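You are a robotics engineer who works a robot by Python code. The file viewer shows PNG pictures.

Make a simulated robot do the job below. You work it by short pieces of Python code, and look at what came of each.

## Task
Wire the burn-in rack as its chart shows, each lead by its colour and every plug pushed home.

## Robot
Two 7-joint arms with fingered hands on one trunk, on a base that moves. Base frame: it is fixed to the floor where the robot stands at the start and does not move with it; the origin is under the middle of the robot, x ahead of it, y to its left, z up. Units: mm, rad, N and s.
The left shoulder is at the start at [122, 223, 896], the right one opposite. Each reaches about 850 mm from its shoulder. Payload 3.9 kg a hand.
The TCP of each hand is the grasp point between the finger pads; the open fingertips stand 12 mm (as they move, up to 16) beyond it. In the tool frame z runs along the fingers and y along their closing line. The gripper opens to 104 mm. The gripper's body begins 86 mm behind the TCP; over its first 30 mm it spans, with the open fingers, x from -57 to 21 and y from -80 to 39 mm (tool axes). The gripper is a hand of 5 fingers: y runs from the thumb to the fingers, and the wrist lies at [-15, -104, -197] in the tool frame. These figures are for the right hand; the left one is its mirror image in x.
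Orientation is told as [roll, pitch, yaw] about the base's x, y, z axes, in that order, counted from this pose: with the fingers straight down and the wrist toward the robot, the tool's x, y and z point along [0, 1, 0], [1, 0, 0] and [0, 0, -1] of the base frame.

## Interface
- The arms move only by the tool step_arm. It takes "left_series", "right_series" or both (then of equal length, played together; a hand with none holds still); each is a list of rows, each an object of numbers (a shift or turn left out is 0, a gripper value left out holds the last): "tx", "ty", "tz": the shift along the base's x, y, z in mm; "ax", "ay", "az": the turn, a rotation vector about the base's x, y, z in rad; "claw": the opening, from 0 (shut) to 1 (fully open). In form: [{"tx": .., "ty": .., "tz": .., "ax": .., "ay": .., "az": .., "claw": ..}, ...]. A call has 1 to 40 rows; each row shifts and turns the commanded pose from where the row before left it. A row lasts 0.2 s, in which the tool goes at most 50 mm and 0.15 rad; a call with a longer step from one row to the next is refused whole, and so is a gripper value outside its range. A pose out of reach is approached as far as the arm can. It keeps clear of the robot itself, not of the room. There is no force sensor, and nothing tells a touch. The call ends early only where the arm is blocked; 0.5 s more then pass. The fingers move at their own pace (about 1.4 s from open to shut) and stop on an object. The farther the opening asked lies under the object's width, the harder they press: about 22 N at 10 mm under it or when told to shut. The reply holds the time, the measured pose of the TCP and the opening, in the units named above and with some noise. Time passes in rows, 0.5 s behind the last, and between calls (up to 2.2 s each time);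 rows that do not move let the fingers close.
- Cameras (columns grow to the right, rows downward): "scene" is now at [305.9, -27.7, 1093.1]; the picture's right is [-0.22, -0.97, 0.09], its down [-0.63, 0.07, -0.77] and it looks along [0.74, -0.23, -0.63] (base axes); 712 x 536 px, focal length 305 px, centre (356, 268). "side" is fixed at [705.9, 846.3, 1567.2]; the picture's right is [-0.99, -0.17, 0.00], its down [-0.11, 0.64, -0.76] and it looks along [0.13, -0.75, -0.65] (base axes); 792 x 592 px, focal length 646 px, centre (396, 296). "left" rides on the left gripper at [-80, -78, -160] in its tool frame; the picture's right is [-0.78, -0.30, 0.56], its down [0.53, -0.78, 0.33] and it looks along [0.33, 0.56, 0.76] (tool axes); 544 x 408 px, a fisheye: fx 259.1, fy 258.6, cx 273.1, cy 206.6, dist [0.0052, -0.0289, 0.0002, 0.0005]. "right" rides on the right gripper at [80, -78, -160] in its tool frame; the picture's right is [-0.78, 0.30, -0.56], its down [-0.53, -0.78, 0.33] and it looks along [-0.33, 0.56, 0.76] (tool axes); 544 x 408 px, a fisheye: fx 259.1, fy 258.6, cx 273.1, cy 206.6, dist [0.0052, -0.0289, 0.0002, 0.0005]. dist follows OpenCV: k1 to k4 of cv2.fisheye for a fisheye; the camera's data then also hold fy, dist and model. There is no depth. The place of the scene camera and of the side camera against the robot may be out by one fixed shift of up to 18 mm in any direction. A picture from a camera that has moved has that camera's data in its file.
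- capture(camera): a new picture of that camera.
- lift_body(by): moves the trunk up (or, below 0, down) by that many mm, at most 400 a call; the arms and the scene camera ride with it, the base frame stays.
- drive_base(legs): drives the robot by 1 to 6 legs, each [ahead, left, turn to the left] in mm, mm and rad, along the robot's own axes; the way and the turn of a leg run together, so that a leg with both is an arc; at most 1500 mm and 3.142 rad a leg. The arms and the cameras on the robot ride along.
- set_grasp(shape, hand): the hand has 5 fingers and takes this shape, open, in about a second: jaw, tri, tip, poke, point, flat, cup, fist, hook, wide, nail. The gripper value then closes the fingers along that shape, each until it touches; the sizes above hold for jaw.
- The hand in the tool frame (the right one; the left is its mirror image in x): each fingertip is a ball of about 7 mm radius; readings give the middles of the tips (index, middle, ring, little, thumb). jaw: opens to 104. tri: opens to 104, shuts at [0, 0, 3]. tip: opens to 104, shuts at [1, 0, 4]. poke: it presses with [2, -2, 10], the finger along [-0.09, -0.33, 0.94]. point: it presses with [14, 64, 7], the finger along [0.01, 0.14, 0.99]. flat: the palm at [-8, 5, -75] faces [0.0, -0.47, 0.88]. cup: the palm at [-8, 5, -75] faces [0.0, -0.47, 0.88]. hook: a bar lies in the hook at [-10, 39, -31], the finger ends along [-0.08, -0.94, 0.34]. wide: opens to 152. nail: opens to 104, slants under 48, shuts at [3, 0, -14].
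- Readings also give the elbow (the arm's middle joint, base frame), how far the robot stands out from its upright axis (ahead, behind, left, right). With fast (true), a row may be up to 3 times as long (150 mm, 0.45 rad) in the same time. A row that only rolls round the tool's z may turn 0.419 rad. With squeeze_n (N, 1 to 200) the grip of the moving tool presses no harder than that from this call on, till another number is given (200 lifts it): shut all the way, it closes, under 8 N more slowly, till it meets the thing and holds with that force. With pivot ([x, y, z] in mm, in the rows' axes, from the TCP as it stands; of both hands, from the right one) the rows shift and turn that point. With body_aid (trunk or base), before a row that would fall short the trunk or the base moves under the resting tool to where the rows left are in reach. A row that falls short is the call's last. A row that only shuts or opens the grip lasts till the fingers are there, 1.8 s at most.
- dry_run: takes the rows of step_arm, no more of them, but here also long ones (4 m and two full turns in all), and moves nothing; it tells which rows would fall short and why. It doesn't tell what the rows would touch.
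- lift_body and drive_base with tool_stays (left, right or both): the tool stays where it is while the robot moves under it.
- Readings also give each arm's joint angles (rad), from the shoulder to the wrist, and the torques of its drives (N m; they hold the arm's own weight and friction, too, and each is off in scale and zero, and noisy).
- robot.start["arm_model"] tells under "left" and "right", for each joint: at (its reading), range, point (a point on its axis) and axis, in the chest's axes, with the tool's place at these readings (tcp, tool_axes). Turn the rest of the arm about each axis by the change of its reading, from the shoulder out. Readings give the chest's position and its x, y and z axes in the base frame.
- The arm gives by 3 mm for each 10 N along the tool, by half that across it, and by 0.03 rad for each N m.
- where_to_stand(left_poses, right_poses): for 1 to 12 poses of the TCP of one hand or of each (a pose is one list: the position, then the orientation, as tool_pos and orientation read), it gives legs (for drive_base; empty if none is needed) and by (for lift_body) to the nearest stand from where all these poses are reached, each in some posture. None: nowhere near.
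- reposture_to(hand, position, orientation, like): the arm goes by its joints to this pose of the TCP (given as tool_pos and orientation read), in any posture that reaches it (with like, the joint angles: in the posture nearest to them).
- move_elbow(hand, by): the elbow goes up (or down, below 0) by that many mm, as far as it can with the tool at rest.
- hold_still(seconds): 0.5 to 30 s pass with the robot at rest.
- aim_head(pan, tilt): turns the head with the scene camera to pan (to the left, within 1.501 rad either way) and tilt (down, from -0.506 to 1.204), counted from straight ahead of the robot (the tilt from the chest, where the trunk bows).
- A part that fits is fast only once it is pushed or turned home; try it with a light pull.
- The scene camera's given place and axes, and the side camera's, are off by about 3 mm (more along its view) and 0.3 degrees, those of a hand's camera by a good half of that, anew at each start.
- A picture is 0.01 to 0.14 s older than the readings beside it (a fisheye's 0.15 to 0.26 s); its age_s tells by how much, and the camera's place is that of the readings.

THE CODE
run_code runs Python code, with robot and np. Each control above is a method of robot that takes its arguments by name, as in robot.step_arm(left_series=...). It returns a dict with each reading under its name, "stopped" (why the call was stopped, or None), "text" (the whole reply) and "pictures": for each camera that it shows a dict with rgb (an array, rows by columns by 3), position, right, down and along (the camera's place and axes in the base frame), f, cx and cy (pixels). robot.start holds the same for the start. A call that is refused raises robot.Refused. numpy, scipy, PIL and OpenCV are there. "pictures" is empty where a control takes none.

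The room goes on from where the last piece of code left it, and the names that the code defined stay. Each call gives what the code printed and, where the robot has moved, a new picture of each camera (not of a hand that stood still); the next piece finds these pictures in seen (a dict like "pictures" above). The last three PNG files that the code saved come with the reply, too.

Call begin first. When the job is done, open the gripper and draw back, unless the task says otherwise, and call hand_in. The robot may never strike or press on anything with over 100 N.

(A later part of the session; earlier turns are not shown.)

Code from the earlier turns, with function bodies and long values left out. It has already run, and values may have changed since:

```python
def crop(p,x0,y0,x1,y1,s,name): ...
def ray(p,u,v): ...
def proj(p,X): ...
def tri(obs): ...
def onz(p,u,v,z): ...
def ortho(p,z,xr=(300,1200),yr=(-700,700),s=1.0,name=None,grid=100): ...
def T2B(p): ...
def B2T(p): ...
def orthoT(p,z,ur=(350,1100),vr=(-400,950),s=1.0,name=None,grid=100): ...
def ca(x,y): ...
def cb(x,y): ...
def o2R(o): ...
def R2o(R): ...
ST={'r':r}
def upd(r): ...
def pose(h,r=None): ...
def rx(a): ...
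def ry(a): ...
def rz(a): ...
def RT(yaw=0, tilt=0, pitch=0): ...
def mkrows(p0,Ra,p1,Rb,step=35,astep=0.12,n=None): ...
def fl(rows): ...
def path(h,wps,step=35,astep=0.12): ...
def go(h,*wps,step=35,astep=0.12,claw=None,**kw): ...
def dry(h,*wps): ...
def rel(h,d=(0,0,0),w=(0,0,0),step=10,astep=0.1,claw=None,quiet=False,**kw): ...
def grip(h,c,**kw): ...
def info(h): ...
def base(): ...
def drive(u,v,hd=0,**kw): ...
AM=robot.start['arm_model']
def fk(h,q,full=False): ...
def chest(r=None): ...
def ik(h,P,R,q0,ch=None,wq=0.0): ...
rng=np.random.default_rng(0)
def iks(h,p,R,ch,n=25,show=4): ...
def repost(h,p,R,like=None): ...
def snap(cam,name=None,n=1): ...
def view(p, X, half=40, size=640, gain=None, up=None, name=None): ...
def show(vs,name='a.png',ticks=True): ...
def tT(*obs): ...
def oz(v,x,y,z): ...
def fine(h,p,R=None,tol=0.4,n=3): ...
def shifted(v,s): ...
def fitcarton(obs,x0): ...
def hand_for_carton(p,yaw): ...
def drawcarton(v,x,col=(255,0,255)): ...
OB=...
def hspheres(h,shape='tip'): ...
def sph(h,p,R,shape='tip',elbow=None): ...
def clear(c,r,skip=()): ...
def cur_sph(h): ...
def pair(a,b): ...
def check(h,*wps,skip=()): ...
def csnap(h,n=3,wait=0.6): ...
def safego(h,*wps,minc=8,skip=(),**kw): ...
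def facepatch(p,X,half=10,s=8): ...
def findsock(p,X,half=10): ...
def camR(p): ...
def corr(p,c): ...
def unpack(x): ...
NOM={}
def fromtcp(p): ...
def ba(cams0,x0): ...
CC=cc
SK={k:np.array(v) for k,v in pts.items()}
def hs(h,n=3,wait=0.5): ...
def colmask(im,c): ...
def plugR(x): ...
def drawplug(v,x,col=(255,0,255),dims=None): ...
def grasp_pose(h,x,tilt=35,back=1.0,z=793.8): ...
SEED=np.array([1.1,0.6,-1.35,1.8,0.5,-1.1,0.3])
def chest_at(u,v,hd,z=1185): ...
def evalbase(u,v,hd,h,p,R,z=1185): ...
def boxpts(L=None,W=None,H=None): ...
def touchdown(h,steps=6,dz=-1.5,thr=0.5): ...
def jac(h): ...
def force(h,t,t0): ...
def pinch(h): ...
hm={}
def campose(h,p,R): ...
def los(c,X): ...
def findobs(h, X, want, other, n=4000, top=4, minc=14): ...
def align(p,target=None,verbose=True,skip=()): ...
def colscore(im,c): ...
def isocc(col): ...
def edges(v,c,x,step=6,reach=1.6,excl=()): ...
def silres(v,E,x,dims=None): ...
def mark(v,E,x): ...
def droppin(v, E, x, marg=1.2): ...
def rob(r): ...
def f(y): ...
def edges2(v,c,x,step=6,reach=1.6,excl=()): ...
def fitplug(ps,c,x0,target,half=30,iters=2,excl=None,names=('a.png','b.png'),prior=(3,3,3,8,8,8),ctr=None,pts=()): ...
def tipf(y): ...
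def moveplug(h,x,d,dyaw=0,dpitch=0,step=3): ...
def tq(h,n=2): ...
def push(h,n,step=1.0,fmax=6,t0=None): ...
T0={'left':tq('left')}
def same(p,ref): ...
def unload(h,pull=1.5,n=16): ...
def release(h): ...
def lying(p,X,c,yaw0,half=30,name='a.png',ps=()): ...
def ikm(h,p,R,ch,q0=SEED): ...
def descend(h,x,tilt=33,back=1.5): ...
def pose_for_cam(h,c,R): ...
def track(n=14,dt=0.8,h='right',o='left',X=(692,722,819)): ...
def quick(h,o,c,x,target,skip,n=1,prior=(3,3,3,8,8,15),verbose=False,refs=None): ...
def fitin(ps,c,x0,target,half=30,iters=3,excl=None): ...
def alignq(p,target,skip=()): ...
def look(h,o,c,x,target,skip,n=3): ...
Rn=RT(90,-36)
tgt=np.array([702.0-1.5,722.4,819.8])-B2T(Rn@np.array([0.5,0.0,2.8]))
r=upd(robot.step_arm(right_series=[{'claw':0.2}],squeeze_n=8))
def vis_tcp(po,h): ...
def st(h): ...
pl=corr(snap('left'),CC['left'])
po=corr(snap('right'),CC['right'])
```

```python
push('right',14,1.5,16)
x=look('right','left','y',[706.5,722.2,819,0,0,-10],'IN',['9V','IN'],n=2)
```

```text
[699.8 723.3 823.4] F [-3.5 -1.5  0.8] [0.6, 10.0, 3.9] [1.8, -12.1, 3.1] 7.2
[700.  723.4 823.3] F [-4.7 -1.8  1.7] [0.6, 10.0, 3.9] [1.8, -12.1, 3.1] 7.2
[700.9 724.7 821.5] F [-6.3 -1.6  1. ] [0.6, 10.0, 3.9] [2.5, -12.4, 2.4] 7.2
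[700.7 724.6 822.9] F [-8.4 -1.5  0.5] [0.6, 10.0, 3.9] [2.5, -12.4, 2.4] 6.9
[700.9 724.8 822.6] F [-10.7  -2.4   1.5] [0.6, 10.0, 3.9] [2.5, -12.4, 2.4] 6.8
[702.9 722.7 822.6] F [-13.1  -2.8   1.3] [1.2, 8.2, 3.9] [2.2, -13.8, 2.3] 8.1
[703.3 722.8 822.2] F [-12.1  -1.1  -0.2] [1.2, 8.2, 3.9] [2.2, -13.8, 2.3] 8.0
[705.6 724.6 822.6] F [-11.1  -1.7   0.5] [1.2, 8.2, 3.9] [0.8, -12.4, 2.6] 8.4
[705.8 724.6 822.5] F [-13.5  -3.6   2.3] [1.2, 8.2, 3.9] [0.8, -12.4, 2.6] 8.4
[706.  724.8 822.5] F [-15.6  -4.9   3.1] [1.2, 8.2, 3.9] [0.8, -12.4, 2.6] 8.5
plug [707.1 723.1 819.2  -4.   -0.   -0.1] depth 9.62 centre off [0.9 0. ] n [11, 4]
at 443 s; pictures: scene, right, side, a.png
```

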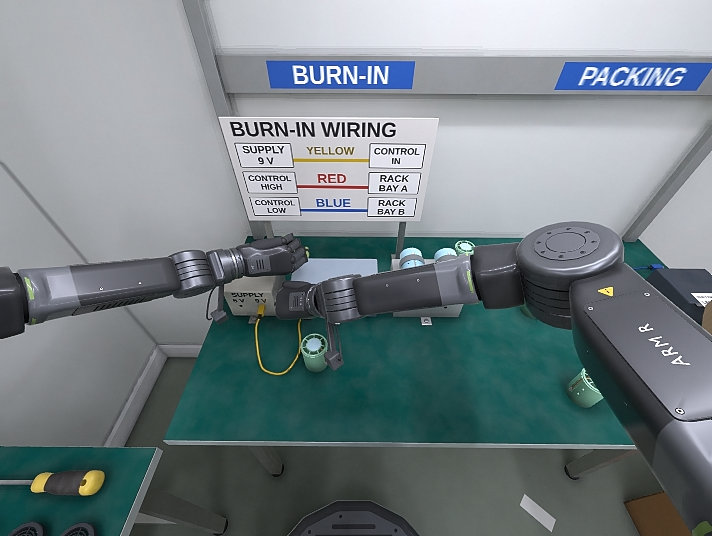

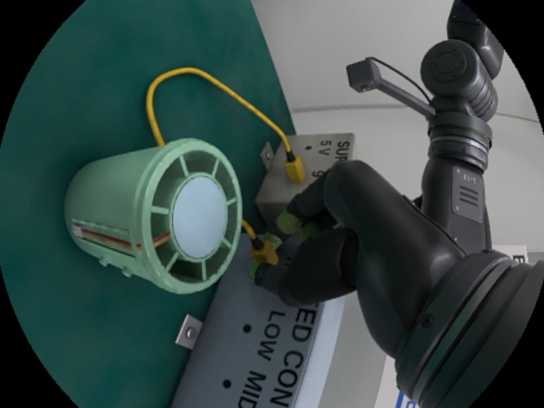

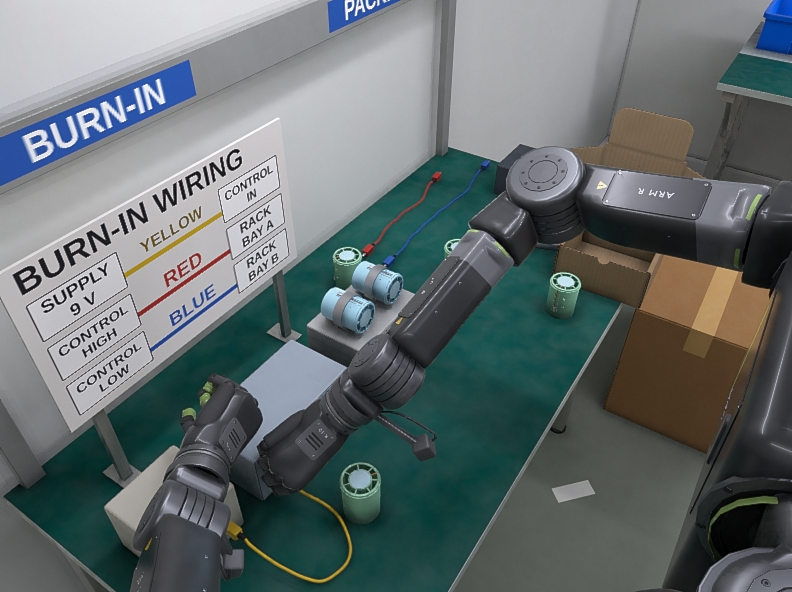

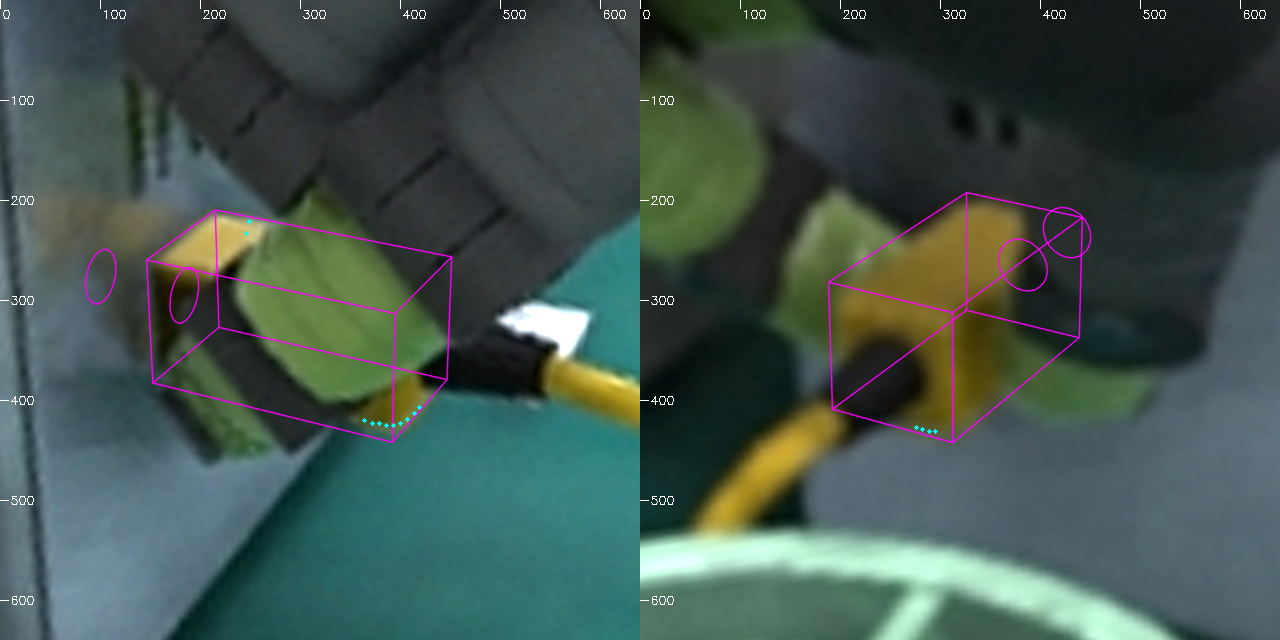

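```python
def colscore(im,c):
    f=im.astype(float)+4;r,g,b=f[...,0],f[...,1],f[...,2];s=r+g+b
    if c=='y': return np.minimum((r-g*0.96)/s*6,((r+g)/2-b*1.5)/s*3)
    if c=='r': return (r-1.5*np.maximum(g,b))/s*3
    if c=='b': return np.minimum((b-1.9*r)/s*3,(b-1.4*g)/s*4)
unload('right',pull=1.5,n=18)
rel('right',(0.7,0,0),quiet=True)
release('right')
go('right',([640,690,920],None),step=12)
pl=alignq(hs('left',4),'IN',['9V','IN']);po=alignq(hs('right',4),'IN',['9V','IN'])
x=fitin([pl,po],'y',x,'IN')
show([view(pl,SK['IN']-[12,0,0],25),view(po,SK['IN']-[12,0,0],25)],'b.png')
```

```text
[706.  724.9 822.5] F [-13.2  -2.8   0.9]
[705.9 724.9 822.4] F [-14.   -3.8   1.8]
[705.7 724.8 822.4] F [-11.5  -2.2   0.4]
[705.6 724.6 822.4] F [-10.   -1.8   0.2]
[705.2 724.4 822.3] F [-8.4 -1.4 -0.3]
[705.2 724.2 823.2] F [-7.2 -1.3 -1. ]
[705.2 724.2 823.2] F [-7.7 -2.1 -0.4]
[705.  724.3 823. ] F [-5.1 -1.5 -1. ]
[704.7 724.2 823.1] F [-3.5 -0.9 -2.3]
[705.  723.3 822.9] F [-1.7 -0.4 -1.9]
[704.9 723.2 823. ] F [-1.6 -0.2 -2.7]
[703.2 722.8 822.8] F [ 2.4  0.6 -3.1]
right T [670.3 723.5 880.3] ypr [ 90.   -0.1 -36.3] open 33.4 q [1.55, 0.2, -1.93, 1.68, 0.61, -0.62, 0.29] elb [ 525.7  336.4 1159.1]
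right T [638.6 688.  919.6] ypr [ 90.   -0.1 -36.3] open 33.4 q [1.65, 0.32, -1.91, 1.92, 0.63, -0.71, 0.34] elb [ 522.8  297.2 1185.6]
plug [706.2 722.  819.8   1.    2.   -0.8] depth 8.77 centre off [-0.2  0.6] n [97, 75]
at 456 s; pictures: scene, right, side, a.png, b.png
```

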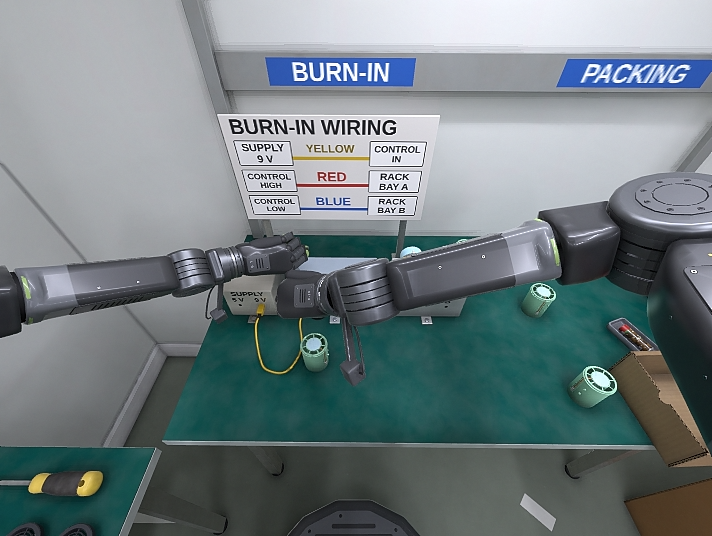

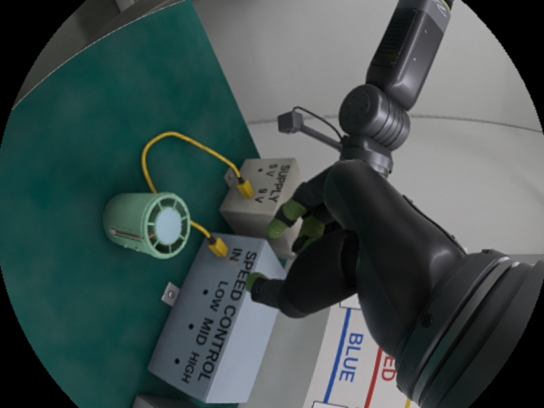

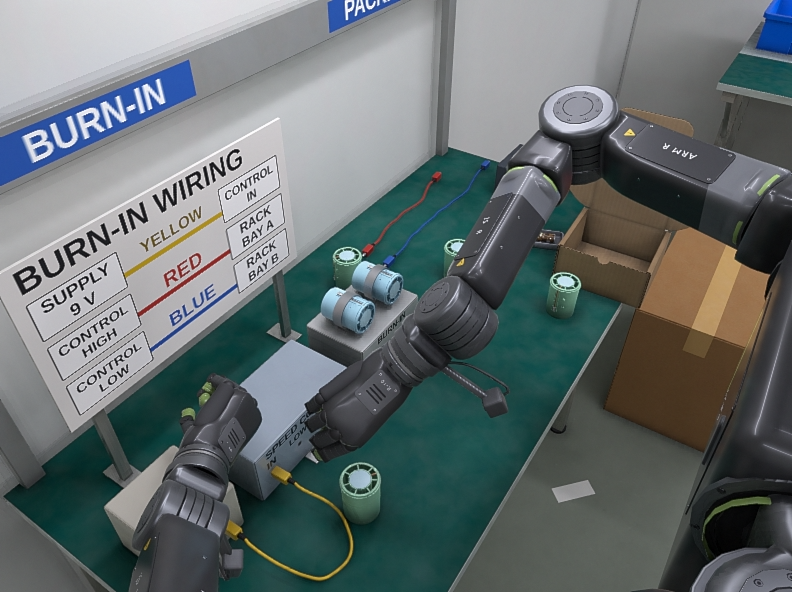

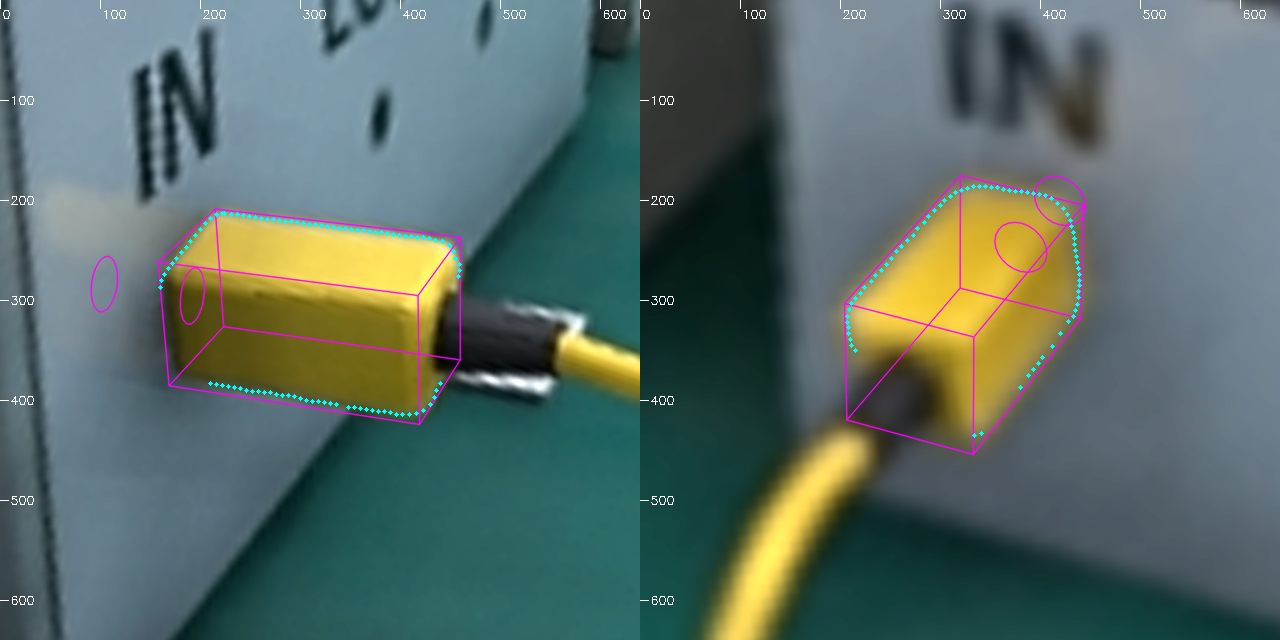

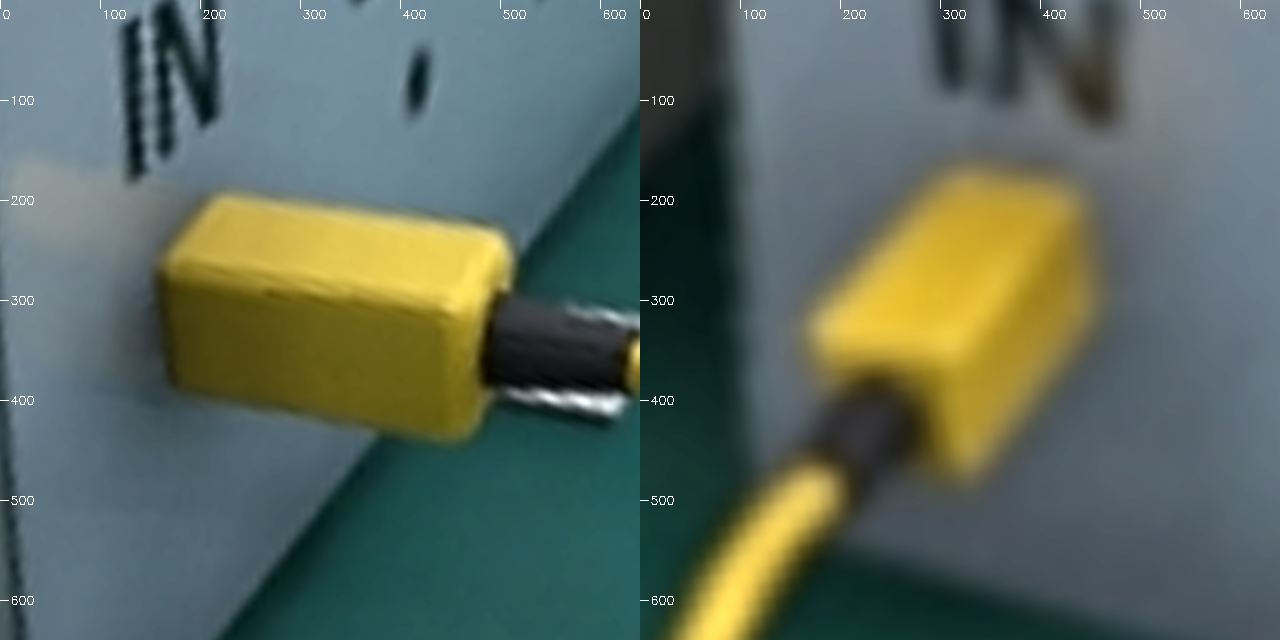

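```python
go('right',([600,520,980],RT(70,-35)),([560,380,1040],RT(55,-28)),step=25)
def findtop(h,v0,z=945,n=6000,top=3,u=None):
    u=719+0.0075*(v0-720) if u is None else u
    out=[];sg=1 if h=='right' else -1;t=NOM[h][0];c=np.array([u-1,v0,z]);oth=cur_sph('left' if h=='right' else 'right');rg=np.array(AM[h]['range'])
    for i in range(n):
        a=(sg*rng.uniform(-20,170),-sg*rng.uniform(0,80),rng.uniform(-50,50));R=RT(*a);p=c-B2T(R@t)
        uv=proj(campose(h,p,R),T2B([[u-15,v0-55,819],[u-15,v0+55,819],[u-15,v0,819]]))
        if not all(0<q[0]<543 and 0<q[1]<407 and hm[h][int(q[1]),int(q[0])]>22 for q in uv): continue
        cl=clear(*sph(h,p,R))[0]
        if cl>18: out.append((-min(cl,35)+0.1*abs(a[2]),a,p,cl))
    out.sort(key=lambda o:o[0]);res=[]
    for o in out[:40]:
        q,e,pts=ik(h,T2B(o[2]),RT(*o[1]),SEED);mg=np.min(np.minimum(q-rg[:,0],rg[:,1]-q));s=sph(h,o[2],RT(*o[1]),'tip',B2T(pts[3]))
        if e<0.01 and mg>0.3 and clear(*s)[0]>18 and pair(s,oth)>30:
            print(np.array(o[1]),o[2],'cl',o[3],'mg %.2f'%mg);res.append((o[2],RT(*o[1])))
            if len(res)>=top: break
    return res
ot=findtop('left',768,z=955)
```

```text
right T [ 560.7  381.4 1039.6] ypr [ 55.2   0.  -28. ] open 33.4 q [1.98, 1.32, -1.82, 2.5, 1.1, -1.03, 0.23] elb [ 299.9   69.  1222.4]
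at 460 s; pictures: scene, right, side
```

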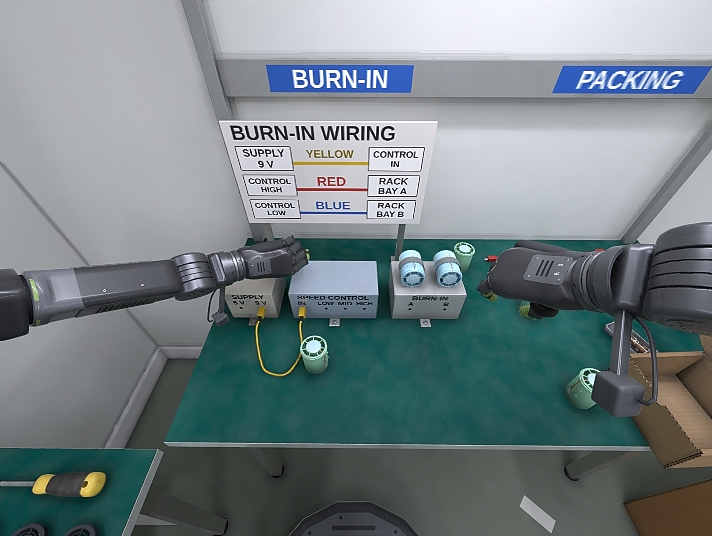

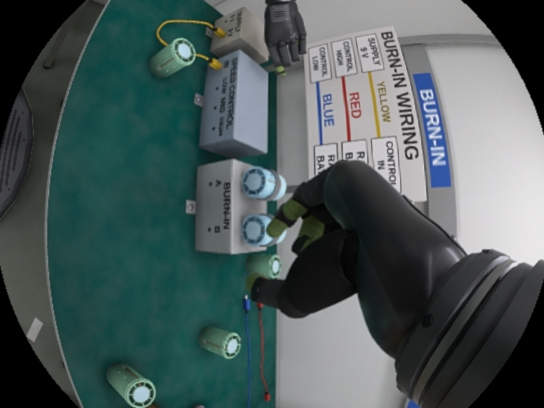

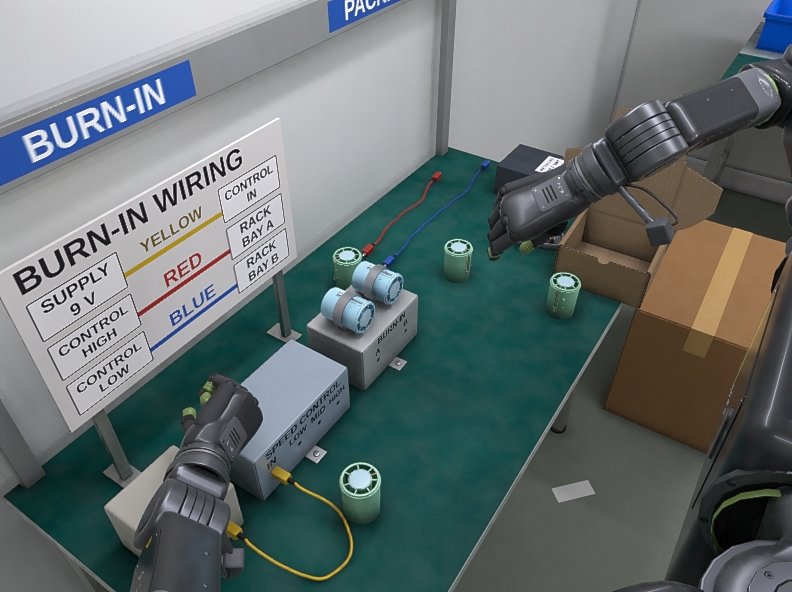

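```python
def findtop(h,v1,v2,n=9000,top=3):
    v0=(v1+v2)/2;out=[];sg=1 if h=='right' else -1;t=NOM[h][0];oth=cur_sph('left' if h=='right' else 'right');rg=np.array(AM[h]['range'])
    for i in range(n):
        vc=v0+rng.uniform(-130,130);u=719.4+0.0075*(vc-720);c=np.array([u-1.5,vc,rng.uniform(910,1030)])
        a=(sg*rng.uniform(-20,170),-sg*rng.uniform(0,80),rng.uniform(-50,50));R=RT(*a);p=c-B2T(R@t)
        X=np.array([[u-12,v1,819],[u-12,v2,819]]);uv=proj(campose(h,p,R),T2B(X))
        if not all(0<q[0]<543 and 0<q[1]<407 and hm[h][int(q[1]),int(q[0])]>25 for q in uv): continue
        cl=clear(*sph(h,p,R))[0]
        if cl>20: out.append((np.linalg.norm(X-c,axis=1).max()+0.2*abs(a[2]),a,p,cl,c))
    out.sort(key=lambda o:o[0]);res=[]
    for o in out[:60]:
        q,e,pts=ik(h,T2B(o[2]),RT(*o[1]),SEED);mg=np.min(np.minimum(q-rg[:,0],rg[:,1]-q));s=sph(h,o[2],RT(*o[1]),'tip',B2T(pts[3]))
        if e<0.01 and mg>0.3 and clear(*s)[0]>20 and pair(s,oth)>30:
            print(np.array(o[1]),o[2],'cam',o[4],'cl',o[3],'mg %.2f'%mg);res.append((o[2],RT(*o[1])))
            if len(res)>=top: break
    return res
OB['yplug2']=((680,713,810),(720,731,828))
ot=findtop('left',722,815)
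check('left',(ot[0][0]+[-20,0,45],ot[0][1]),ot[0])
```

```text
[-140.2   54.4   -8.6] [748.  686.  904.6] cam [719.1 878.7 924.9] cl 28.4 mg 0.65
[-162.3   44.9   12.5] [734.1 667.9 899.6] cam [718.9 851.6 965.9] cl 22.4 mg 0.44
[-151.9   66.3   25.6] [810.6 722.3 916.7] cam [719.2 895.5 915. ] cl 20.8 mg 0.73
 -> [728.  686.  949.6] clear (49.4, 'ctrl', 8) other 280 ikerr 0.000 mg 0.11 elb [ 497.7  957.1 1226. ]
 -> [748.  686.  904.6] clear (28.4, 'ctrl', 8) other 291 ikerr 0.000 mg 0.11 elb [ 509.9  931.5 1179.8]
at 460 s; pictures: none, as the robot has not moved
```

```python
print(dry('left',(ot[0][0]+[-20,0,45],ot[0][1]),ot[0]))
go('left',(ot[0][0]+[-20,0,45],ot[0][1]),ot[0],step=15,astep=0.08)
p=hs('left',5);print(B2T(p['position']))
show([view(p,SK['9V']-[8,0,0],20),view(p,SK['IN']-[8,0,0],20)],'a.png')
```

```text
every row is in reach
left fingertips at the last pose, as now bent (base frame): [[939.0, 325.0, 905.0], [962.0, 366.0, 939.0], [967.0, 364.0, 956.0], [971.0, 364.0, 970.0], [985.0, 334.0, 901.0]]
left T [750.5 688.9 904.7] ypr [-147.1   -4.9   54.8] open 34.6 q [1.54, 0.44, -2.17, 0.87, 0.07, 1.25, 0.05] elb [ 503.9  952.9 1159.6]
[720.3 877.1 922.5]
at 465 s; pictures: scene, left, side, a.png
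```

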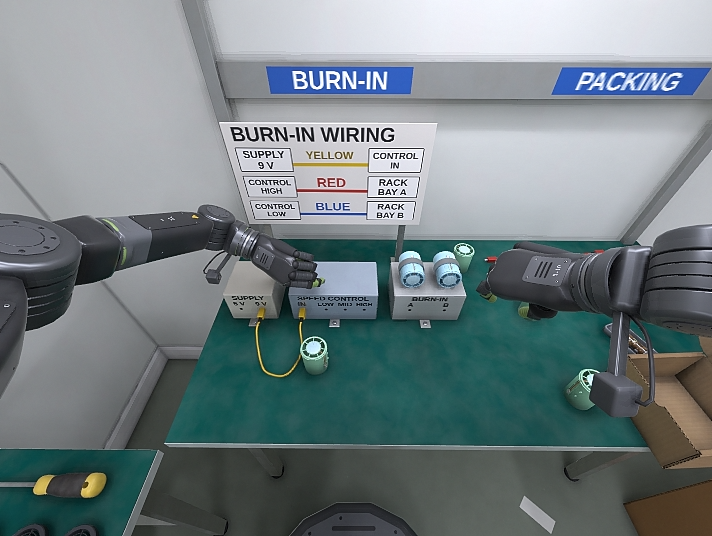

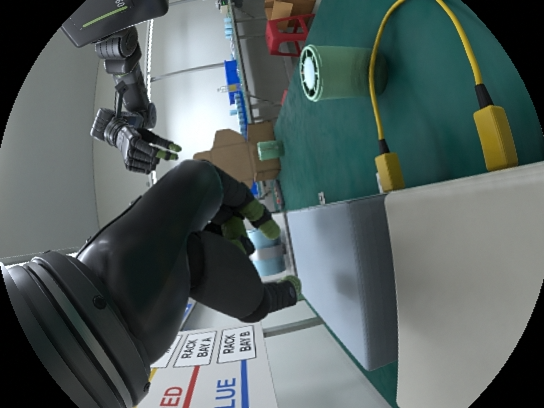

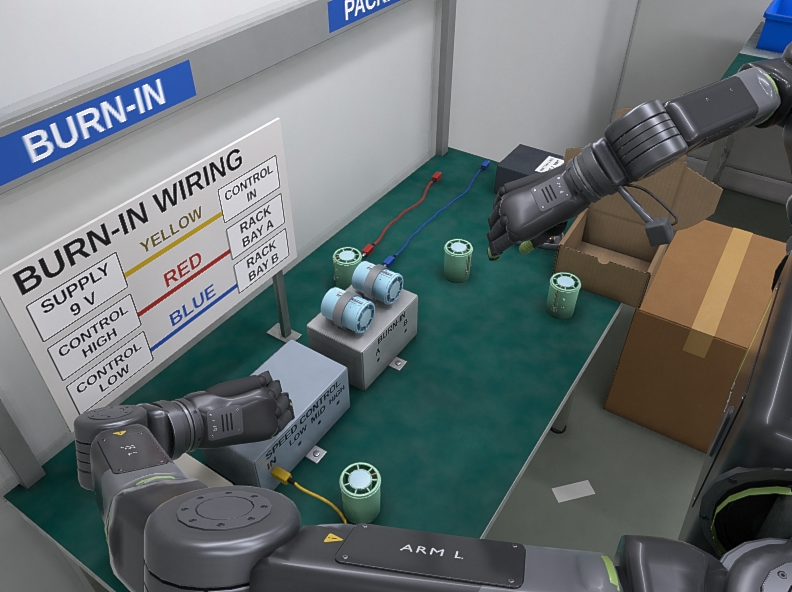

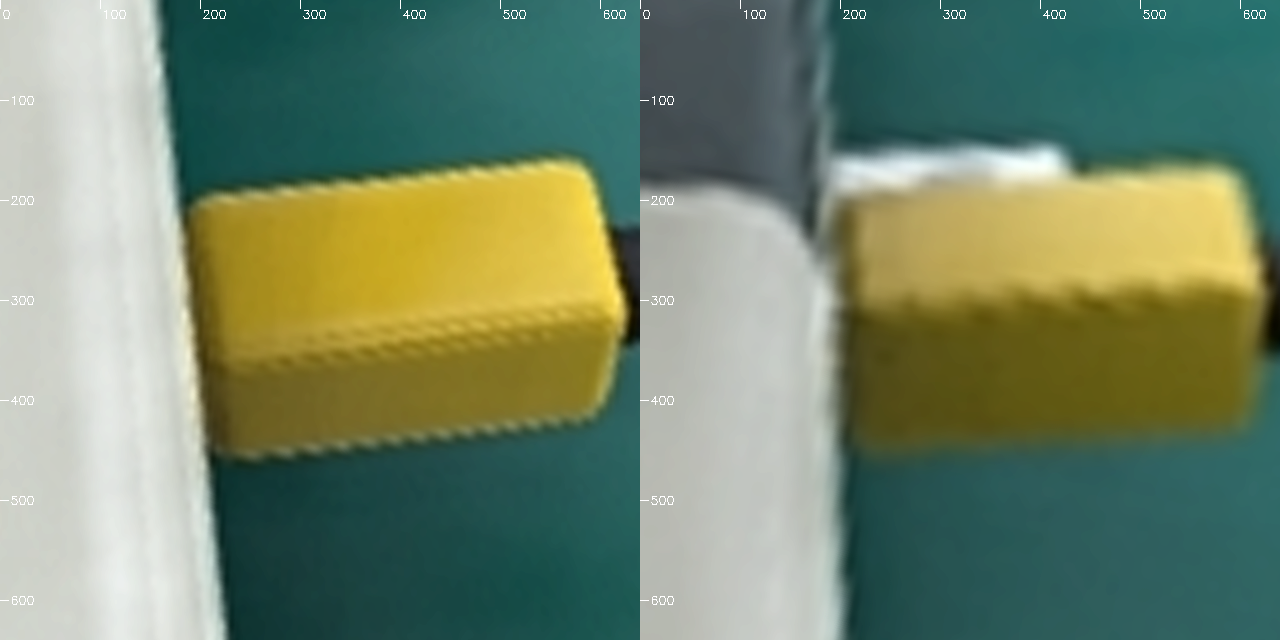

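```python
go('left',([720,700,970],RT(-120,45)),([600,800,1060],RT(-60,28)),step=22,astep=0.1)
pr=hs('right',2)
orthoT(pr,786,ur=(700,1040),vr=(-300,380),s=2,name='a.png',grid=50)
ps=snap('side')
for q in [(755,380),(715,470),(680,580)]:
    o,d=ray(ps,*q);o=B2T(o);d=B2T(d);print([ (o+d*(vv-o[1])/d[1]).round(0).tolist() for vv in (600,700)])
res=[]
for nm,xx in [('blue',[877,222,786,90]),('red',[935,215,786,95])]:
  g,Rg=grasp_pose('left',xx,tilt=33)
  for z,du in ((1185,0),):
    for u in (200,250):
      for v in (120,200,280,360):
        for hd in (-30,-15,0,15):
            q,e,m,el=ikm('left',g,Rg,chest_at(u,v,hd,z),np.array([1.2,0,-1.6,1.0,0.4,-1.5,1.2]))
            if e<0.05: res.append((nm,round(m,2),u,v,hd,q.round(2).tolist(),el))
res.sort(key=lambda r:(r[0],-r[1]))
for r_ in res: print(r_)
```

```text
left T [ 599.7  799.2 1059.5] ypr [-60.   -0.2  28.2] open 34.6 q [0.93, 0.91, -0.54, 2.35, -2.05, 1.54, 3.01] elb [ 372.2 1076.2 1070.3]
[[259.0, 600.0, 1170.0], [270.0, 700.0, 1257.0]]
[[253.0, 600.0, 1049.0], [265.0, 700.0, 1162.0]]
[[230.0, 600.0, 855.0], [248.0, 700.0, 1011.0]]
('blue', np.float64(0.6), 200, 120, -15, [1.39, 0.29, -1.97, 0.94, 0.77, -1.24, 1.11], array([ 595.7,  326. , 1107.6]))
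('blue', np.float64(0.6), 200, 200, -30, [1.35, 0.5, -1.87, 1.1, 0.73, -1.41, 1.23], array([ 646.4,  363. , 1104.3]))
('blue', np.float64(0.58), 200, 120, -30, [1.25, 0.74, -1.7, 1.3, 0.58, -1.42, 1.18], array([ 638.4,  364.7, 1093.3]))
('blue', np.float64(0.58), 200, 280, -30, [1.27, 0.24, -1.69, 0.76, 0.64, -1.42, 1.11], array([ 621.8,  363. , 1076.7]))
('blue', np.float64(0.57), 250, 120, -15, [1.31, 0.42, -1.8, 1.23, 0.59, -1.43, 1.18], array([ 639.3,  366.6, 1090.6]))
('blue', np.float64(0.57), 250, 200, -15, [1.33, 0.17, -1.86, 0.99, 0.69, -1.42, 1.18], array([ 638. ,  365.5, 1091.4]))
('blue', np.float64(0.55), 250, 120, -30, [1.42, 0.77, -2.0, 1.52, 0.69, -1.46, 1.41], array([ 696.1,  368.1, 1129.8]))
('blue', np.float64(0.54), 250, 280, -30, [1.42, 0.29, -2.01, 1.06, 0.89, -1.47, 1.37], array([ 686.6,  374. , 1115.5]))
('blue', np.float64(0.53), 250, 200, -30, [1.43, 0.53, -2.02, 1.34, 0.8, -1.48, 1.42], array([ 701.5,  372.4, 1125.9]))
('blue', np.float64(0.45), 200, 200, -15, [1.23, 0.05, -1.57, 0.61, 0.49, -1.3, 0.93], array([ 570.4,  327.8, 1064.1]))
('blue', np.float64(0.43), 250, 120, 0, [1.2, 0.03, -1.57, 0.85, 0.4, -1.33, 0.9], array([ 570.4,  332.3, 1054.1]))
('blue', np.float64(0.4), 250, 360, -30, [1.24, 0.0, -1.61, 0.57, 0.58, -1.49, 1.11], array([ 633.6,  374.3, 1066.7]))
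('blue', np.float64(0.27), 250, 280, -15, [1.21, -0.13, -1.57, 0.55, 0.46, -1.4, 1.0], array([ 597.5,  352.9, 1061.2]))
('blue', np.float64(0.1), 250, 200, 0, [1.2, -0.3, -1.57, 0.42, 0.41, -1.23, 0.86], array([ 551.1,  308.3, 1062.4]))
('red', np.float64(0.67), 200, 120, -30, [1.2, 0.56, -1.52, 0.87, 0.55, -1.34, 1.0], array([ 637.3,  308.1, 1072.1]))
('red', np.float64(0.6), 250, 120, -15, [1.37, 0.2, -1.97, 0.76, 0.83, -1.24, 1.09], array([ 641.9,  295.2, 1100.7]))
('red', np.float64(0.6), 250, 200, -30, [1.36, 0.42, -1.9, 0.94, 0.81, -1.41, 1.24], array([ 693.1,  336.1, 1103.4]))
('red', np.float64(0.51), 250, 120, -30, [1.16, 0.68, -1.51, 1.18, 0.51, -1.49, 1.13], array([ 683.7,  347. , 1070.1]))
('red', np.float64(0.47), 200, 200, -30, [1.27, 0.27, -1.65, 0.51, 0.67, -1.27, 0.97], array([ 624.5,  292. , 1075.8]))
('red', np.float64(0.44), 250, 280, -30, [1.26, 0.1, -1.62, 0.48, 0.63, -1.39, 1.05], array([ 652.3,  322.8, 1070.9]))
at 471 s; pictures: scene, left, side, a.png
```

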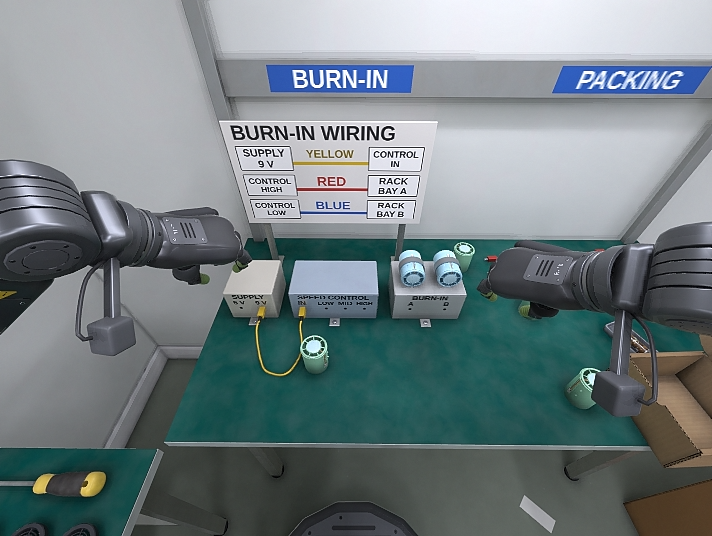

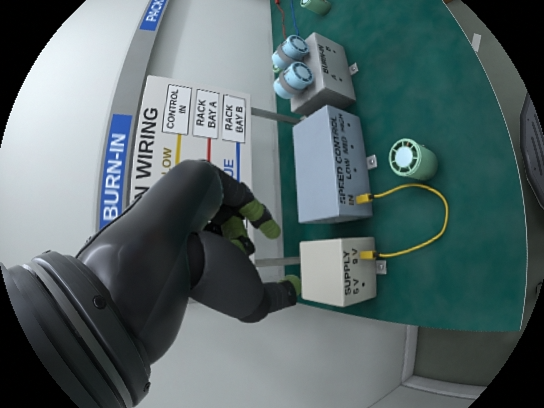

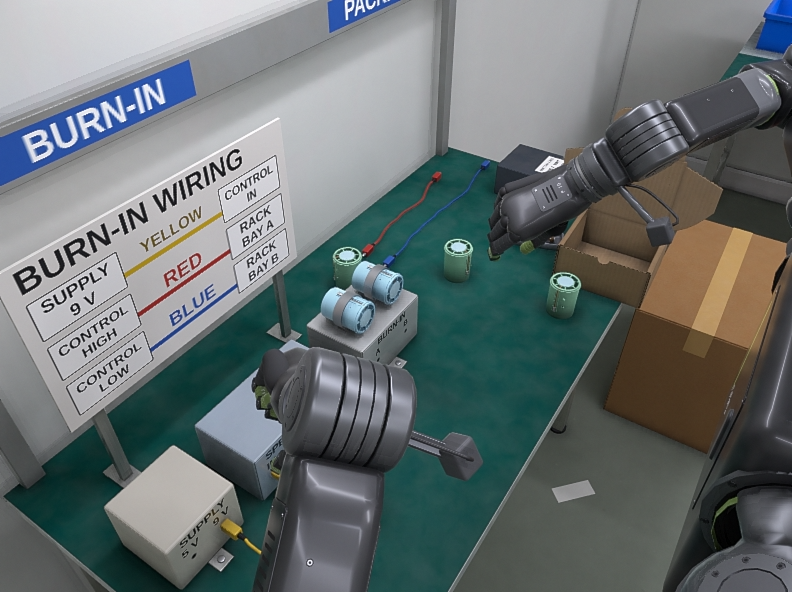

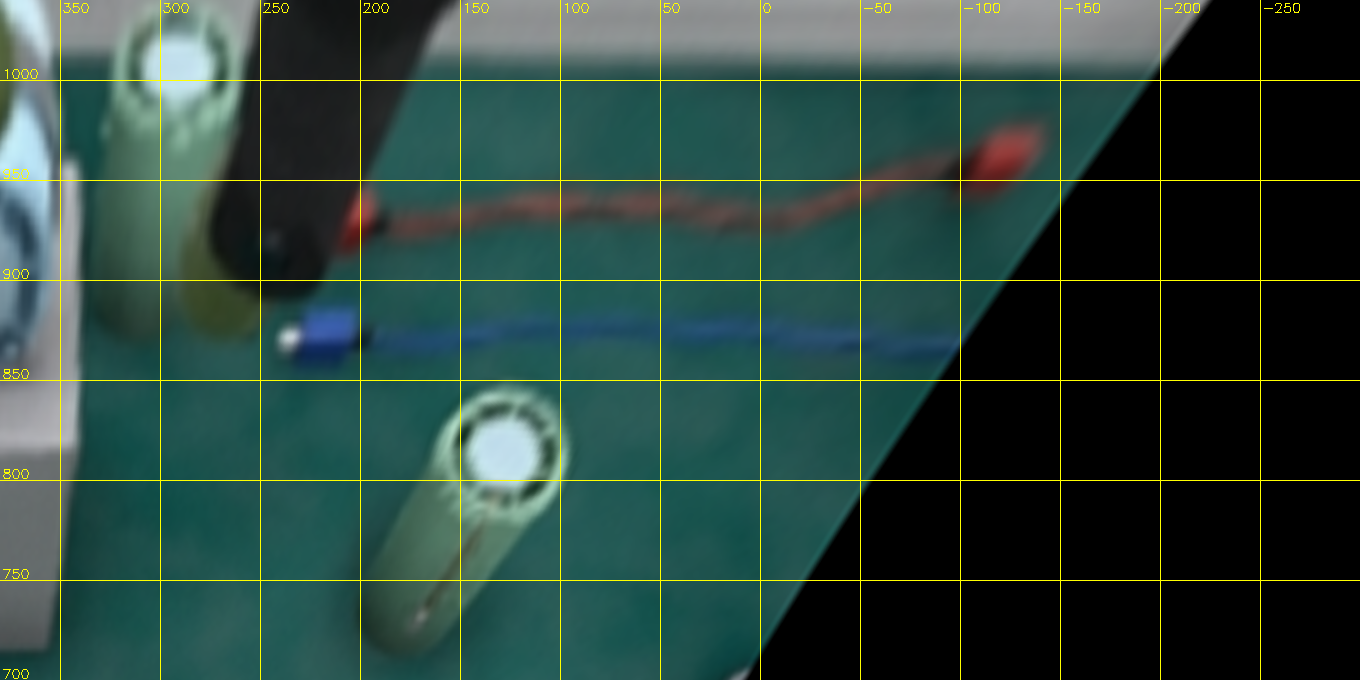

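```python
OB['wall']=((1008,-400,0),(1100,1200,2000));OB['beam']=((975,-300,1150),(1100,1000,1500))
go('left',([560,830,1150],RT(-60,28)))
repost('left',[560,830,1150],RT(-60,28),[1.7,1.2,-1.2,2.3,1.5,-1.2,-0.3])
go('right',([530,340,1230],RT(55,-45)))
base()
```

```text
left T [ 558.2  829.6 1151.5] ypr [-60.2   0.   27.8] open 34.6 q [1.08, 0.79, -0.23, 2.34, -1.79, 1.92, 3.01] elb [ 412.  1056.3 1086.1]
left T [ 560.2  830.  1149.2] ypr [-60.   -0.2  28.2] open 34.6 q [1.62, 1.24, -1.0, 2.35, 1.52, -1.35, -0.06] elb [ 321.2 1128.4 1208.4]
right T [ 557.   373.2 1073.3] ypr [ 55.2   0.1 -30.3] open 33.4 q [1.99, 1.33, -1.7, 2.51, 1.2, -1.11, 0.17] elb [ 293.1   65.7 1225.8]
base T [187.3 601.4] hdg 0.3 chest [ 162.2  603.1 1190.6] [-300.0, 91.0] [415.0, 365.0, 598.0, 601.0]
at 478 s; pictures: scene, right, left, side
```

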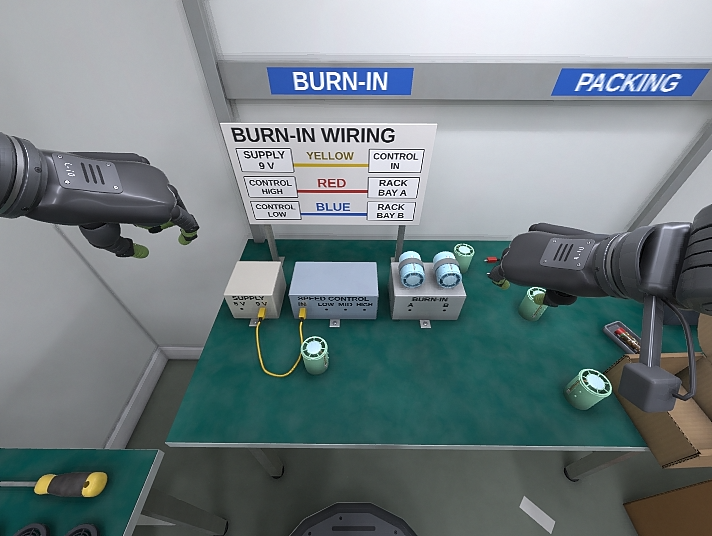

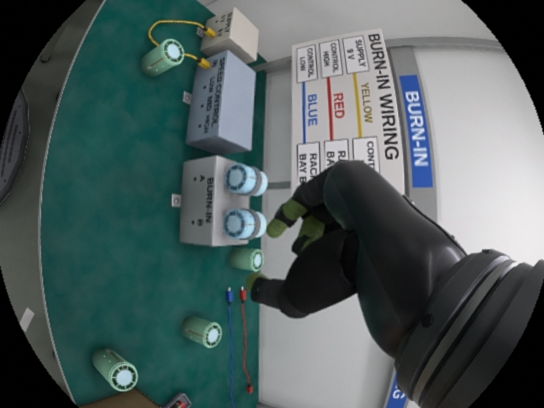

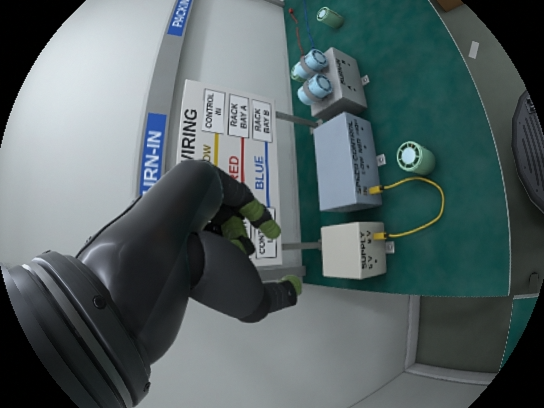

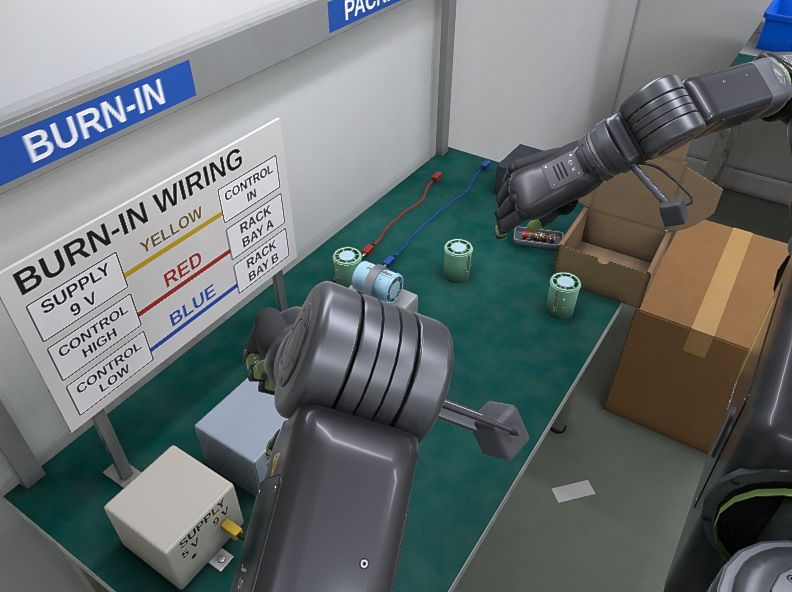

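```python
print(dry('right',([620,340,1120],RT(55,-35)),([630,320,1270],RT(55,-45))))
go('right',([620,340,1120],RT(55,-35)),([630,320,1270],RT(55,-45)))
go('left',([600,830,1150],RT(-50,28)))
```

```text
every row is in reach
right fingertips at the last pose, as now bent (base frame): [[727.0, 51.0, 1266.0], [688.0, 63.0, 1308.0], [689.0, 57.0, 1325.0], [689.0, 54.0, 1338.0], [686.0, 28.0, 1267.0]]
right T [ 630.9  319.4 1269.7] ypr [ 55.    0.2 -45.3] open 33.4 q [2.24, 1.18, -1.48, 2.08, 1.47, -1.32, -0.27] elb [ 318.9   84.7 1276.6]
left T [ 599.8  831.  1150.3] ypr [-50.1   0.3  27.8] open 34.6 q [1.63, 1.09, -1.01, 2.24, 1.37, -1.49, 0.09] elb [ 368.2 1111.1 1195.7]
at 482 s; pictures: scene, right, left, side
```

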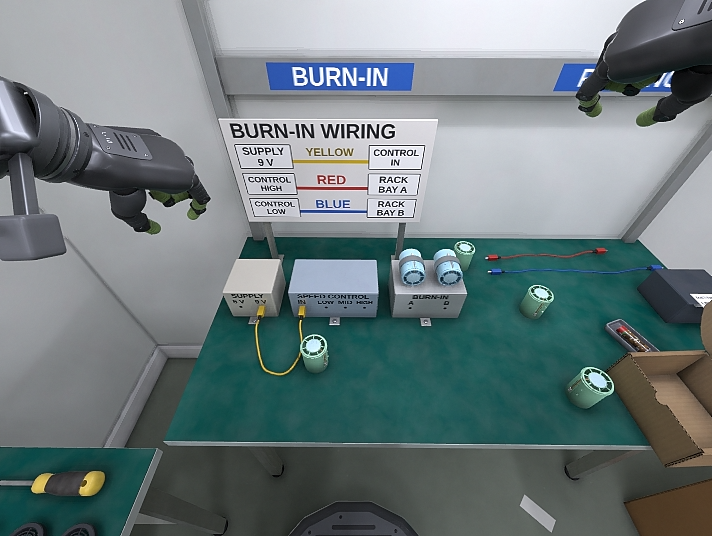

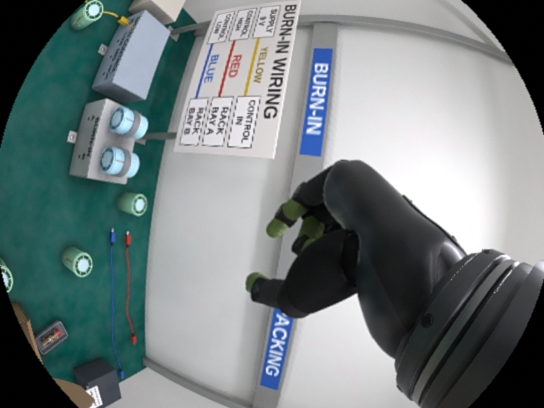

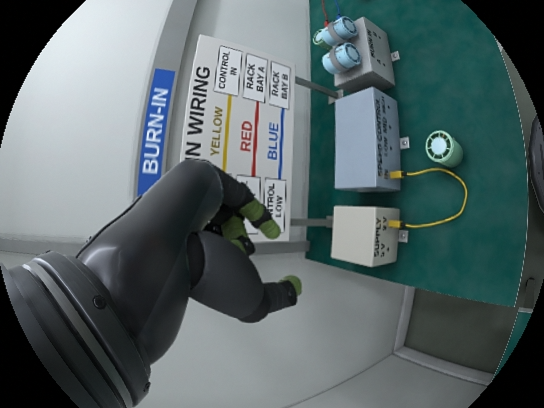

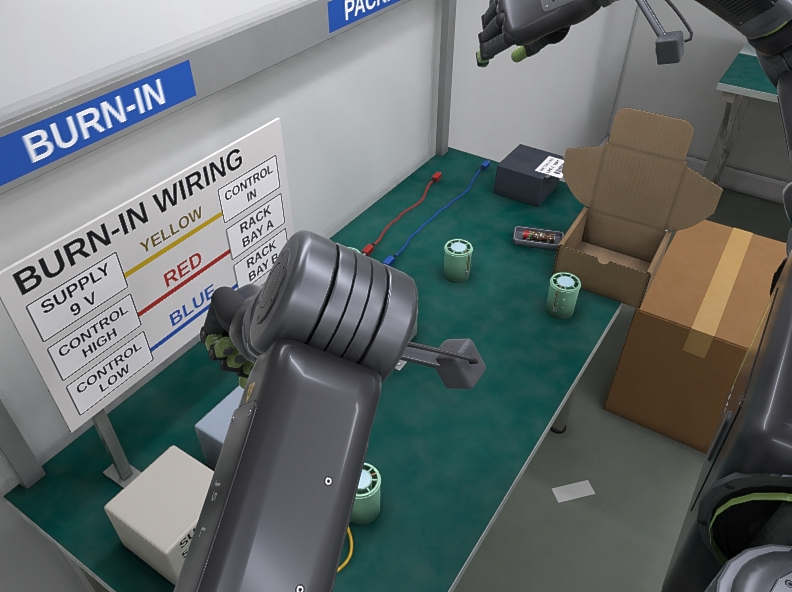

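```python
drive(215,200,-28);info('left');info('right')
x=np.array([869,216,786,90,0,0.]);g,Rg=grasp_pose('left',x,tilt=33)
wp=[([820,220,1000],RT(-30,32)),(g+[0,0,110],Rg),(g+[0,0,55],Rg)]
check('left',*wp,(g,Rg),skip=['table']);print(dry('left',*wp,(g,Rg)))
```

```text
base T [213.7 199.5] hdg -28.3 chest [ 192.2  210.1 1185.3] [-300.0, 92.0] [473.0, 368.0, 578.0, 586.0]
left T [ 686.3  201.5 1150.4] ypr [-78.4   0.4  27.7] open 34.6 q [1.63, 1.09, -1.01, 2.24, 1.37, -1.49, 0.09] elb [ 613.2  556.2 1201. ]
right T [ 471.1 -261.3 1267.7] ypr [ 26.8   0.3 -45.1] open 33.4 q [2.25, 1.17, -1.47, 2.06, 1.48, -1.33, -0.27] elb [  87.  -318.6 1272.4]
 -> [ 820.  220. 1000.] clear (141.5, 'beam', 0) other 373 ikerr 0.000 mg 0.29 elb [ 640.4  490.5 1139.5]
 -> [869.3 213.  903.8] clear (76.9, 'f4', 7) other 386 ikerr 0.000 mg 0.25 elb [ 647.5  396.8 1097. ]
 -> [869.3 213.  848.8] clear (47.2, 'f3', 6) other 421 ikerr 0.000 mg 0.30 elb [ 640.1  389.5 1073.3]
 -> [869.3 213.  793.8] clear (31.3, 'f3', 6) other 450 ikerr 0.000 mg 0.40 elb [ 630.4  376.8 1050. ]
every row is in reach
left fingertips at the last pose, as now bent (base frame): [[903.0, -157.0, 791.0], [870.0, -164.0, 839.0], [871.0, -155.0, 854.0], [872.0, -148.0, 867.0], [860.0, -138.0, 792.0]]
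at 486 s; pictures: scene, right, left, side
```

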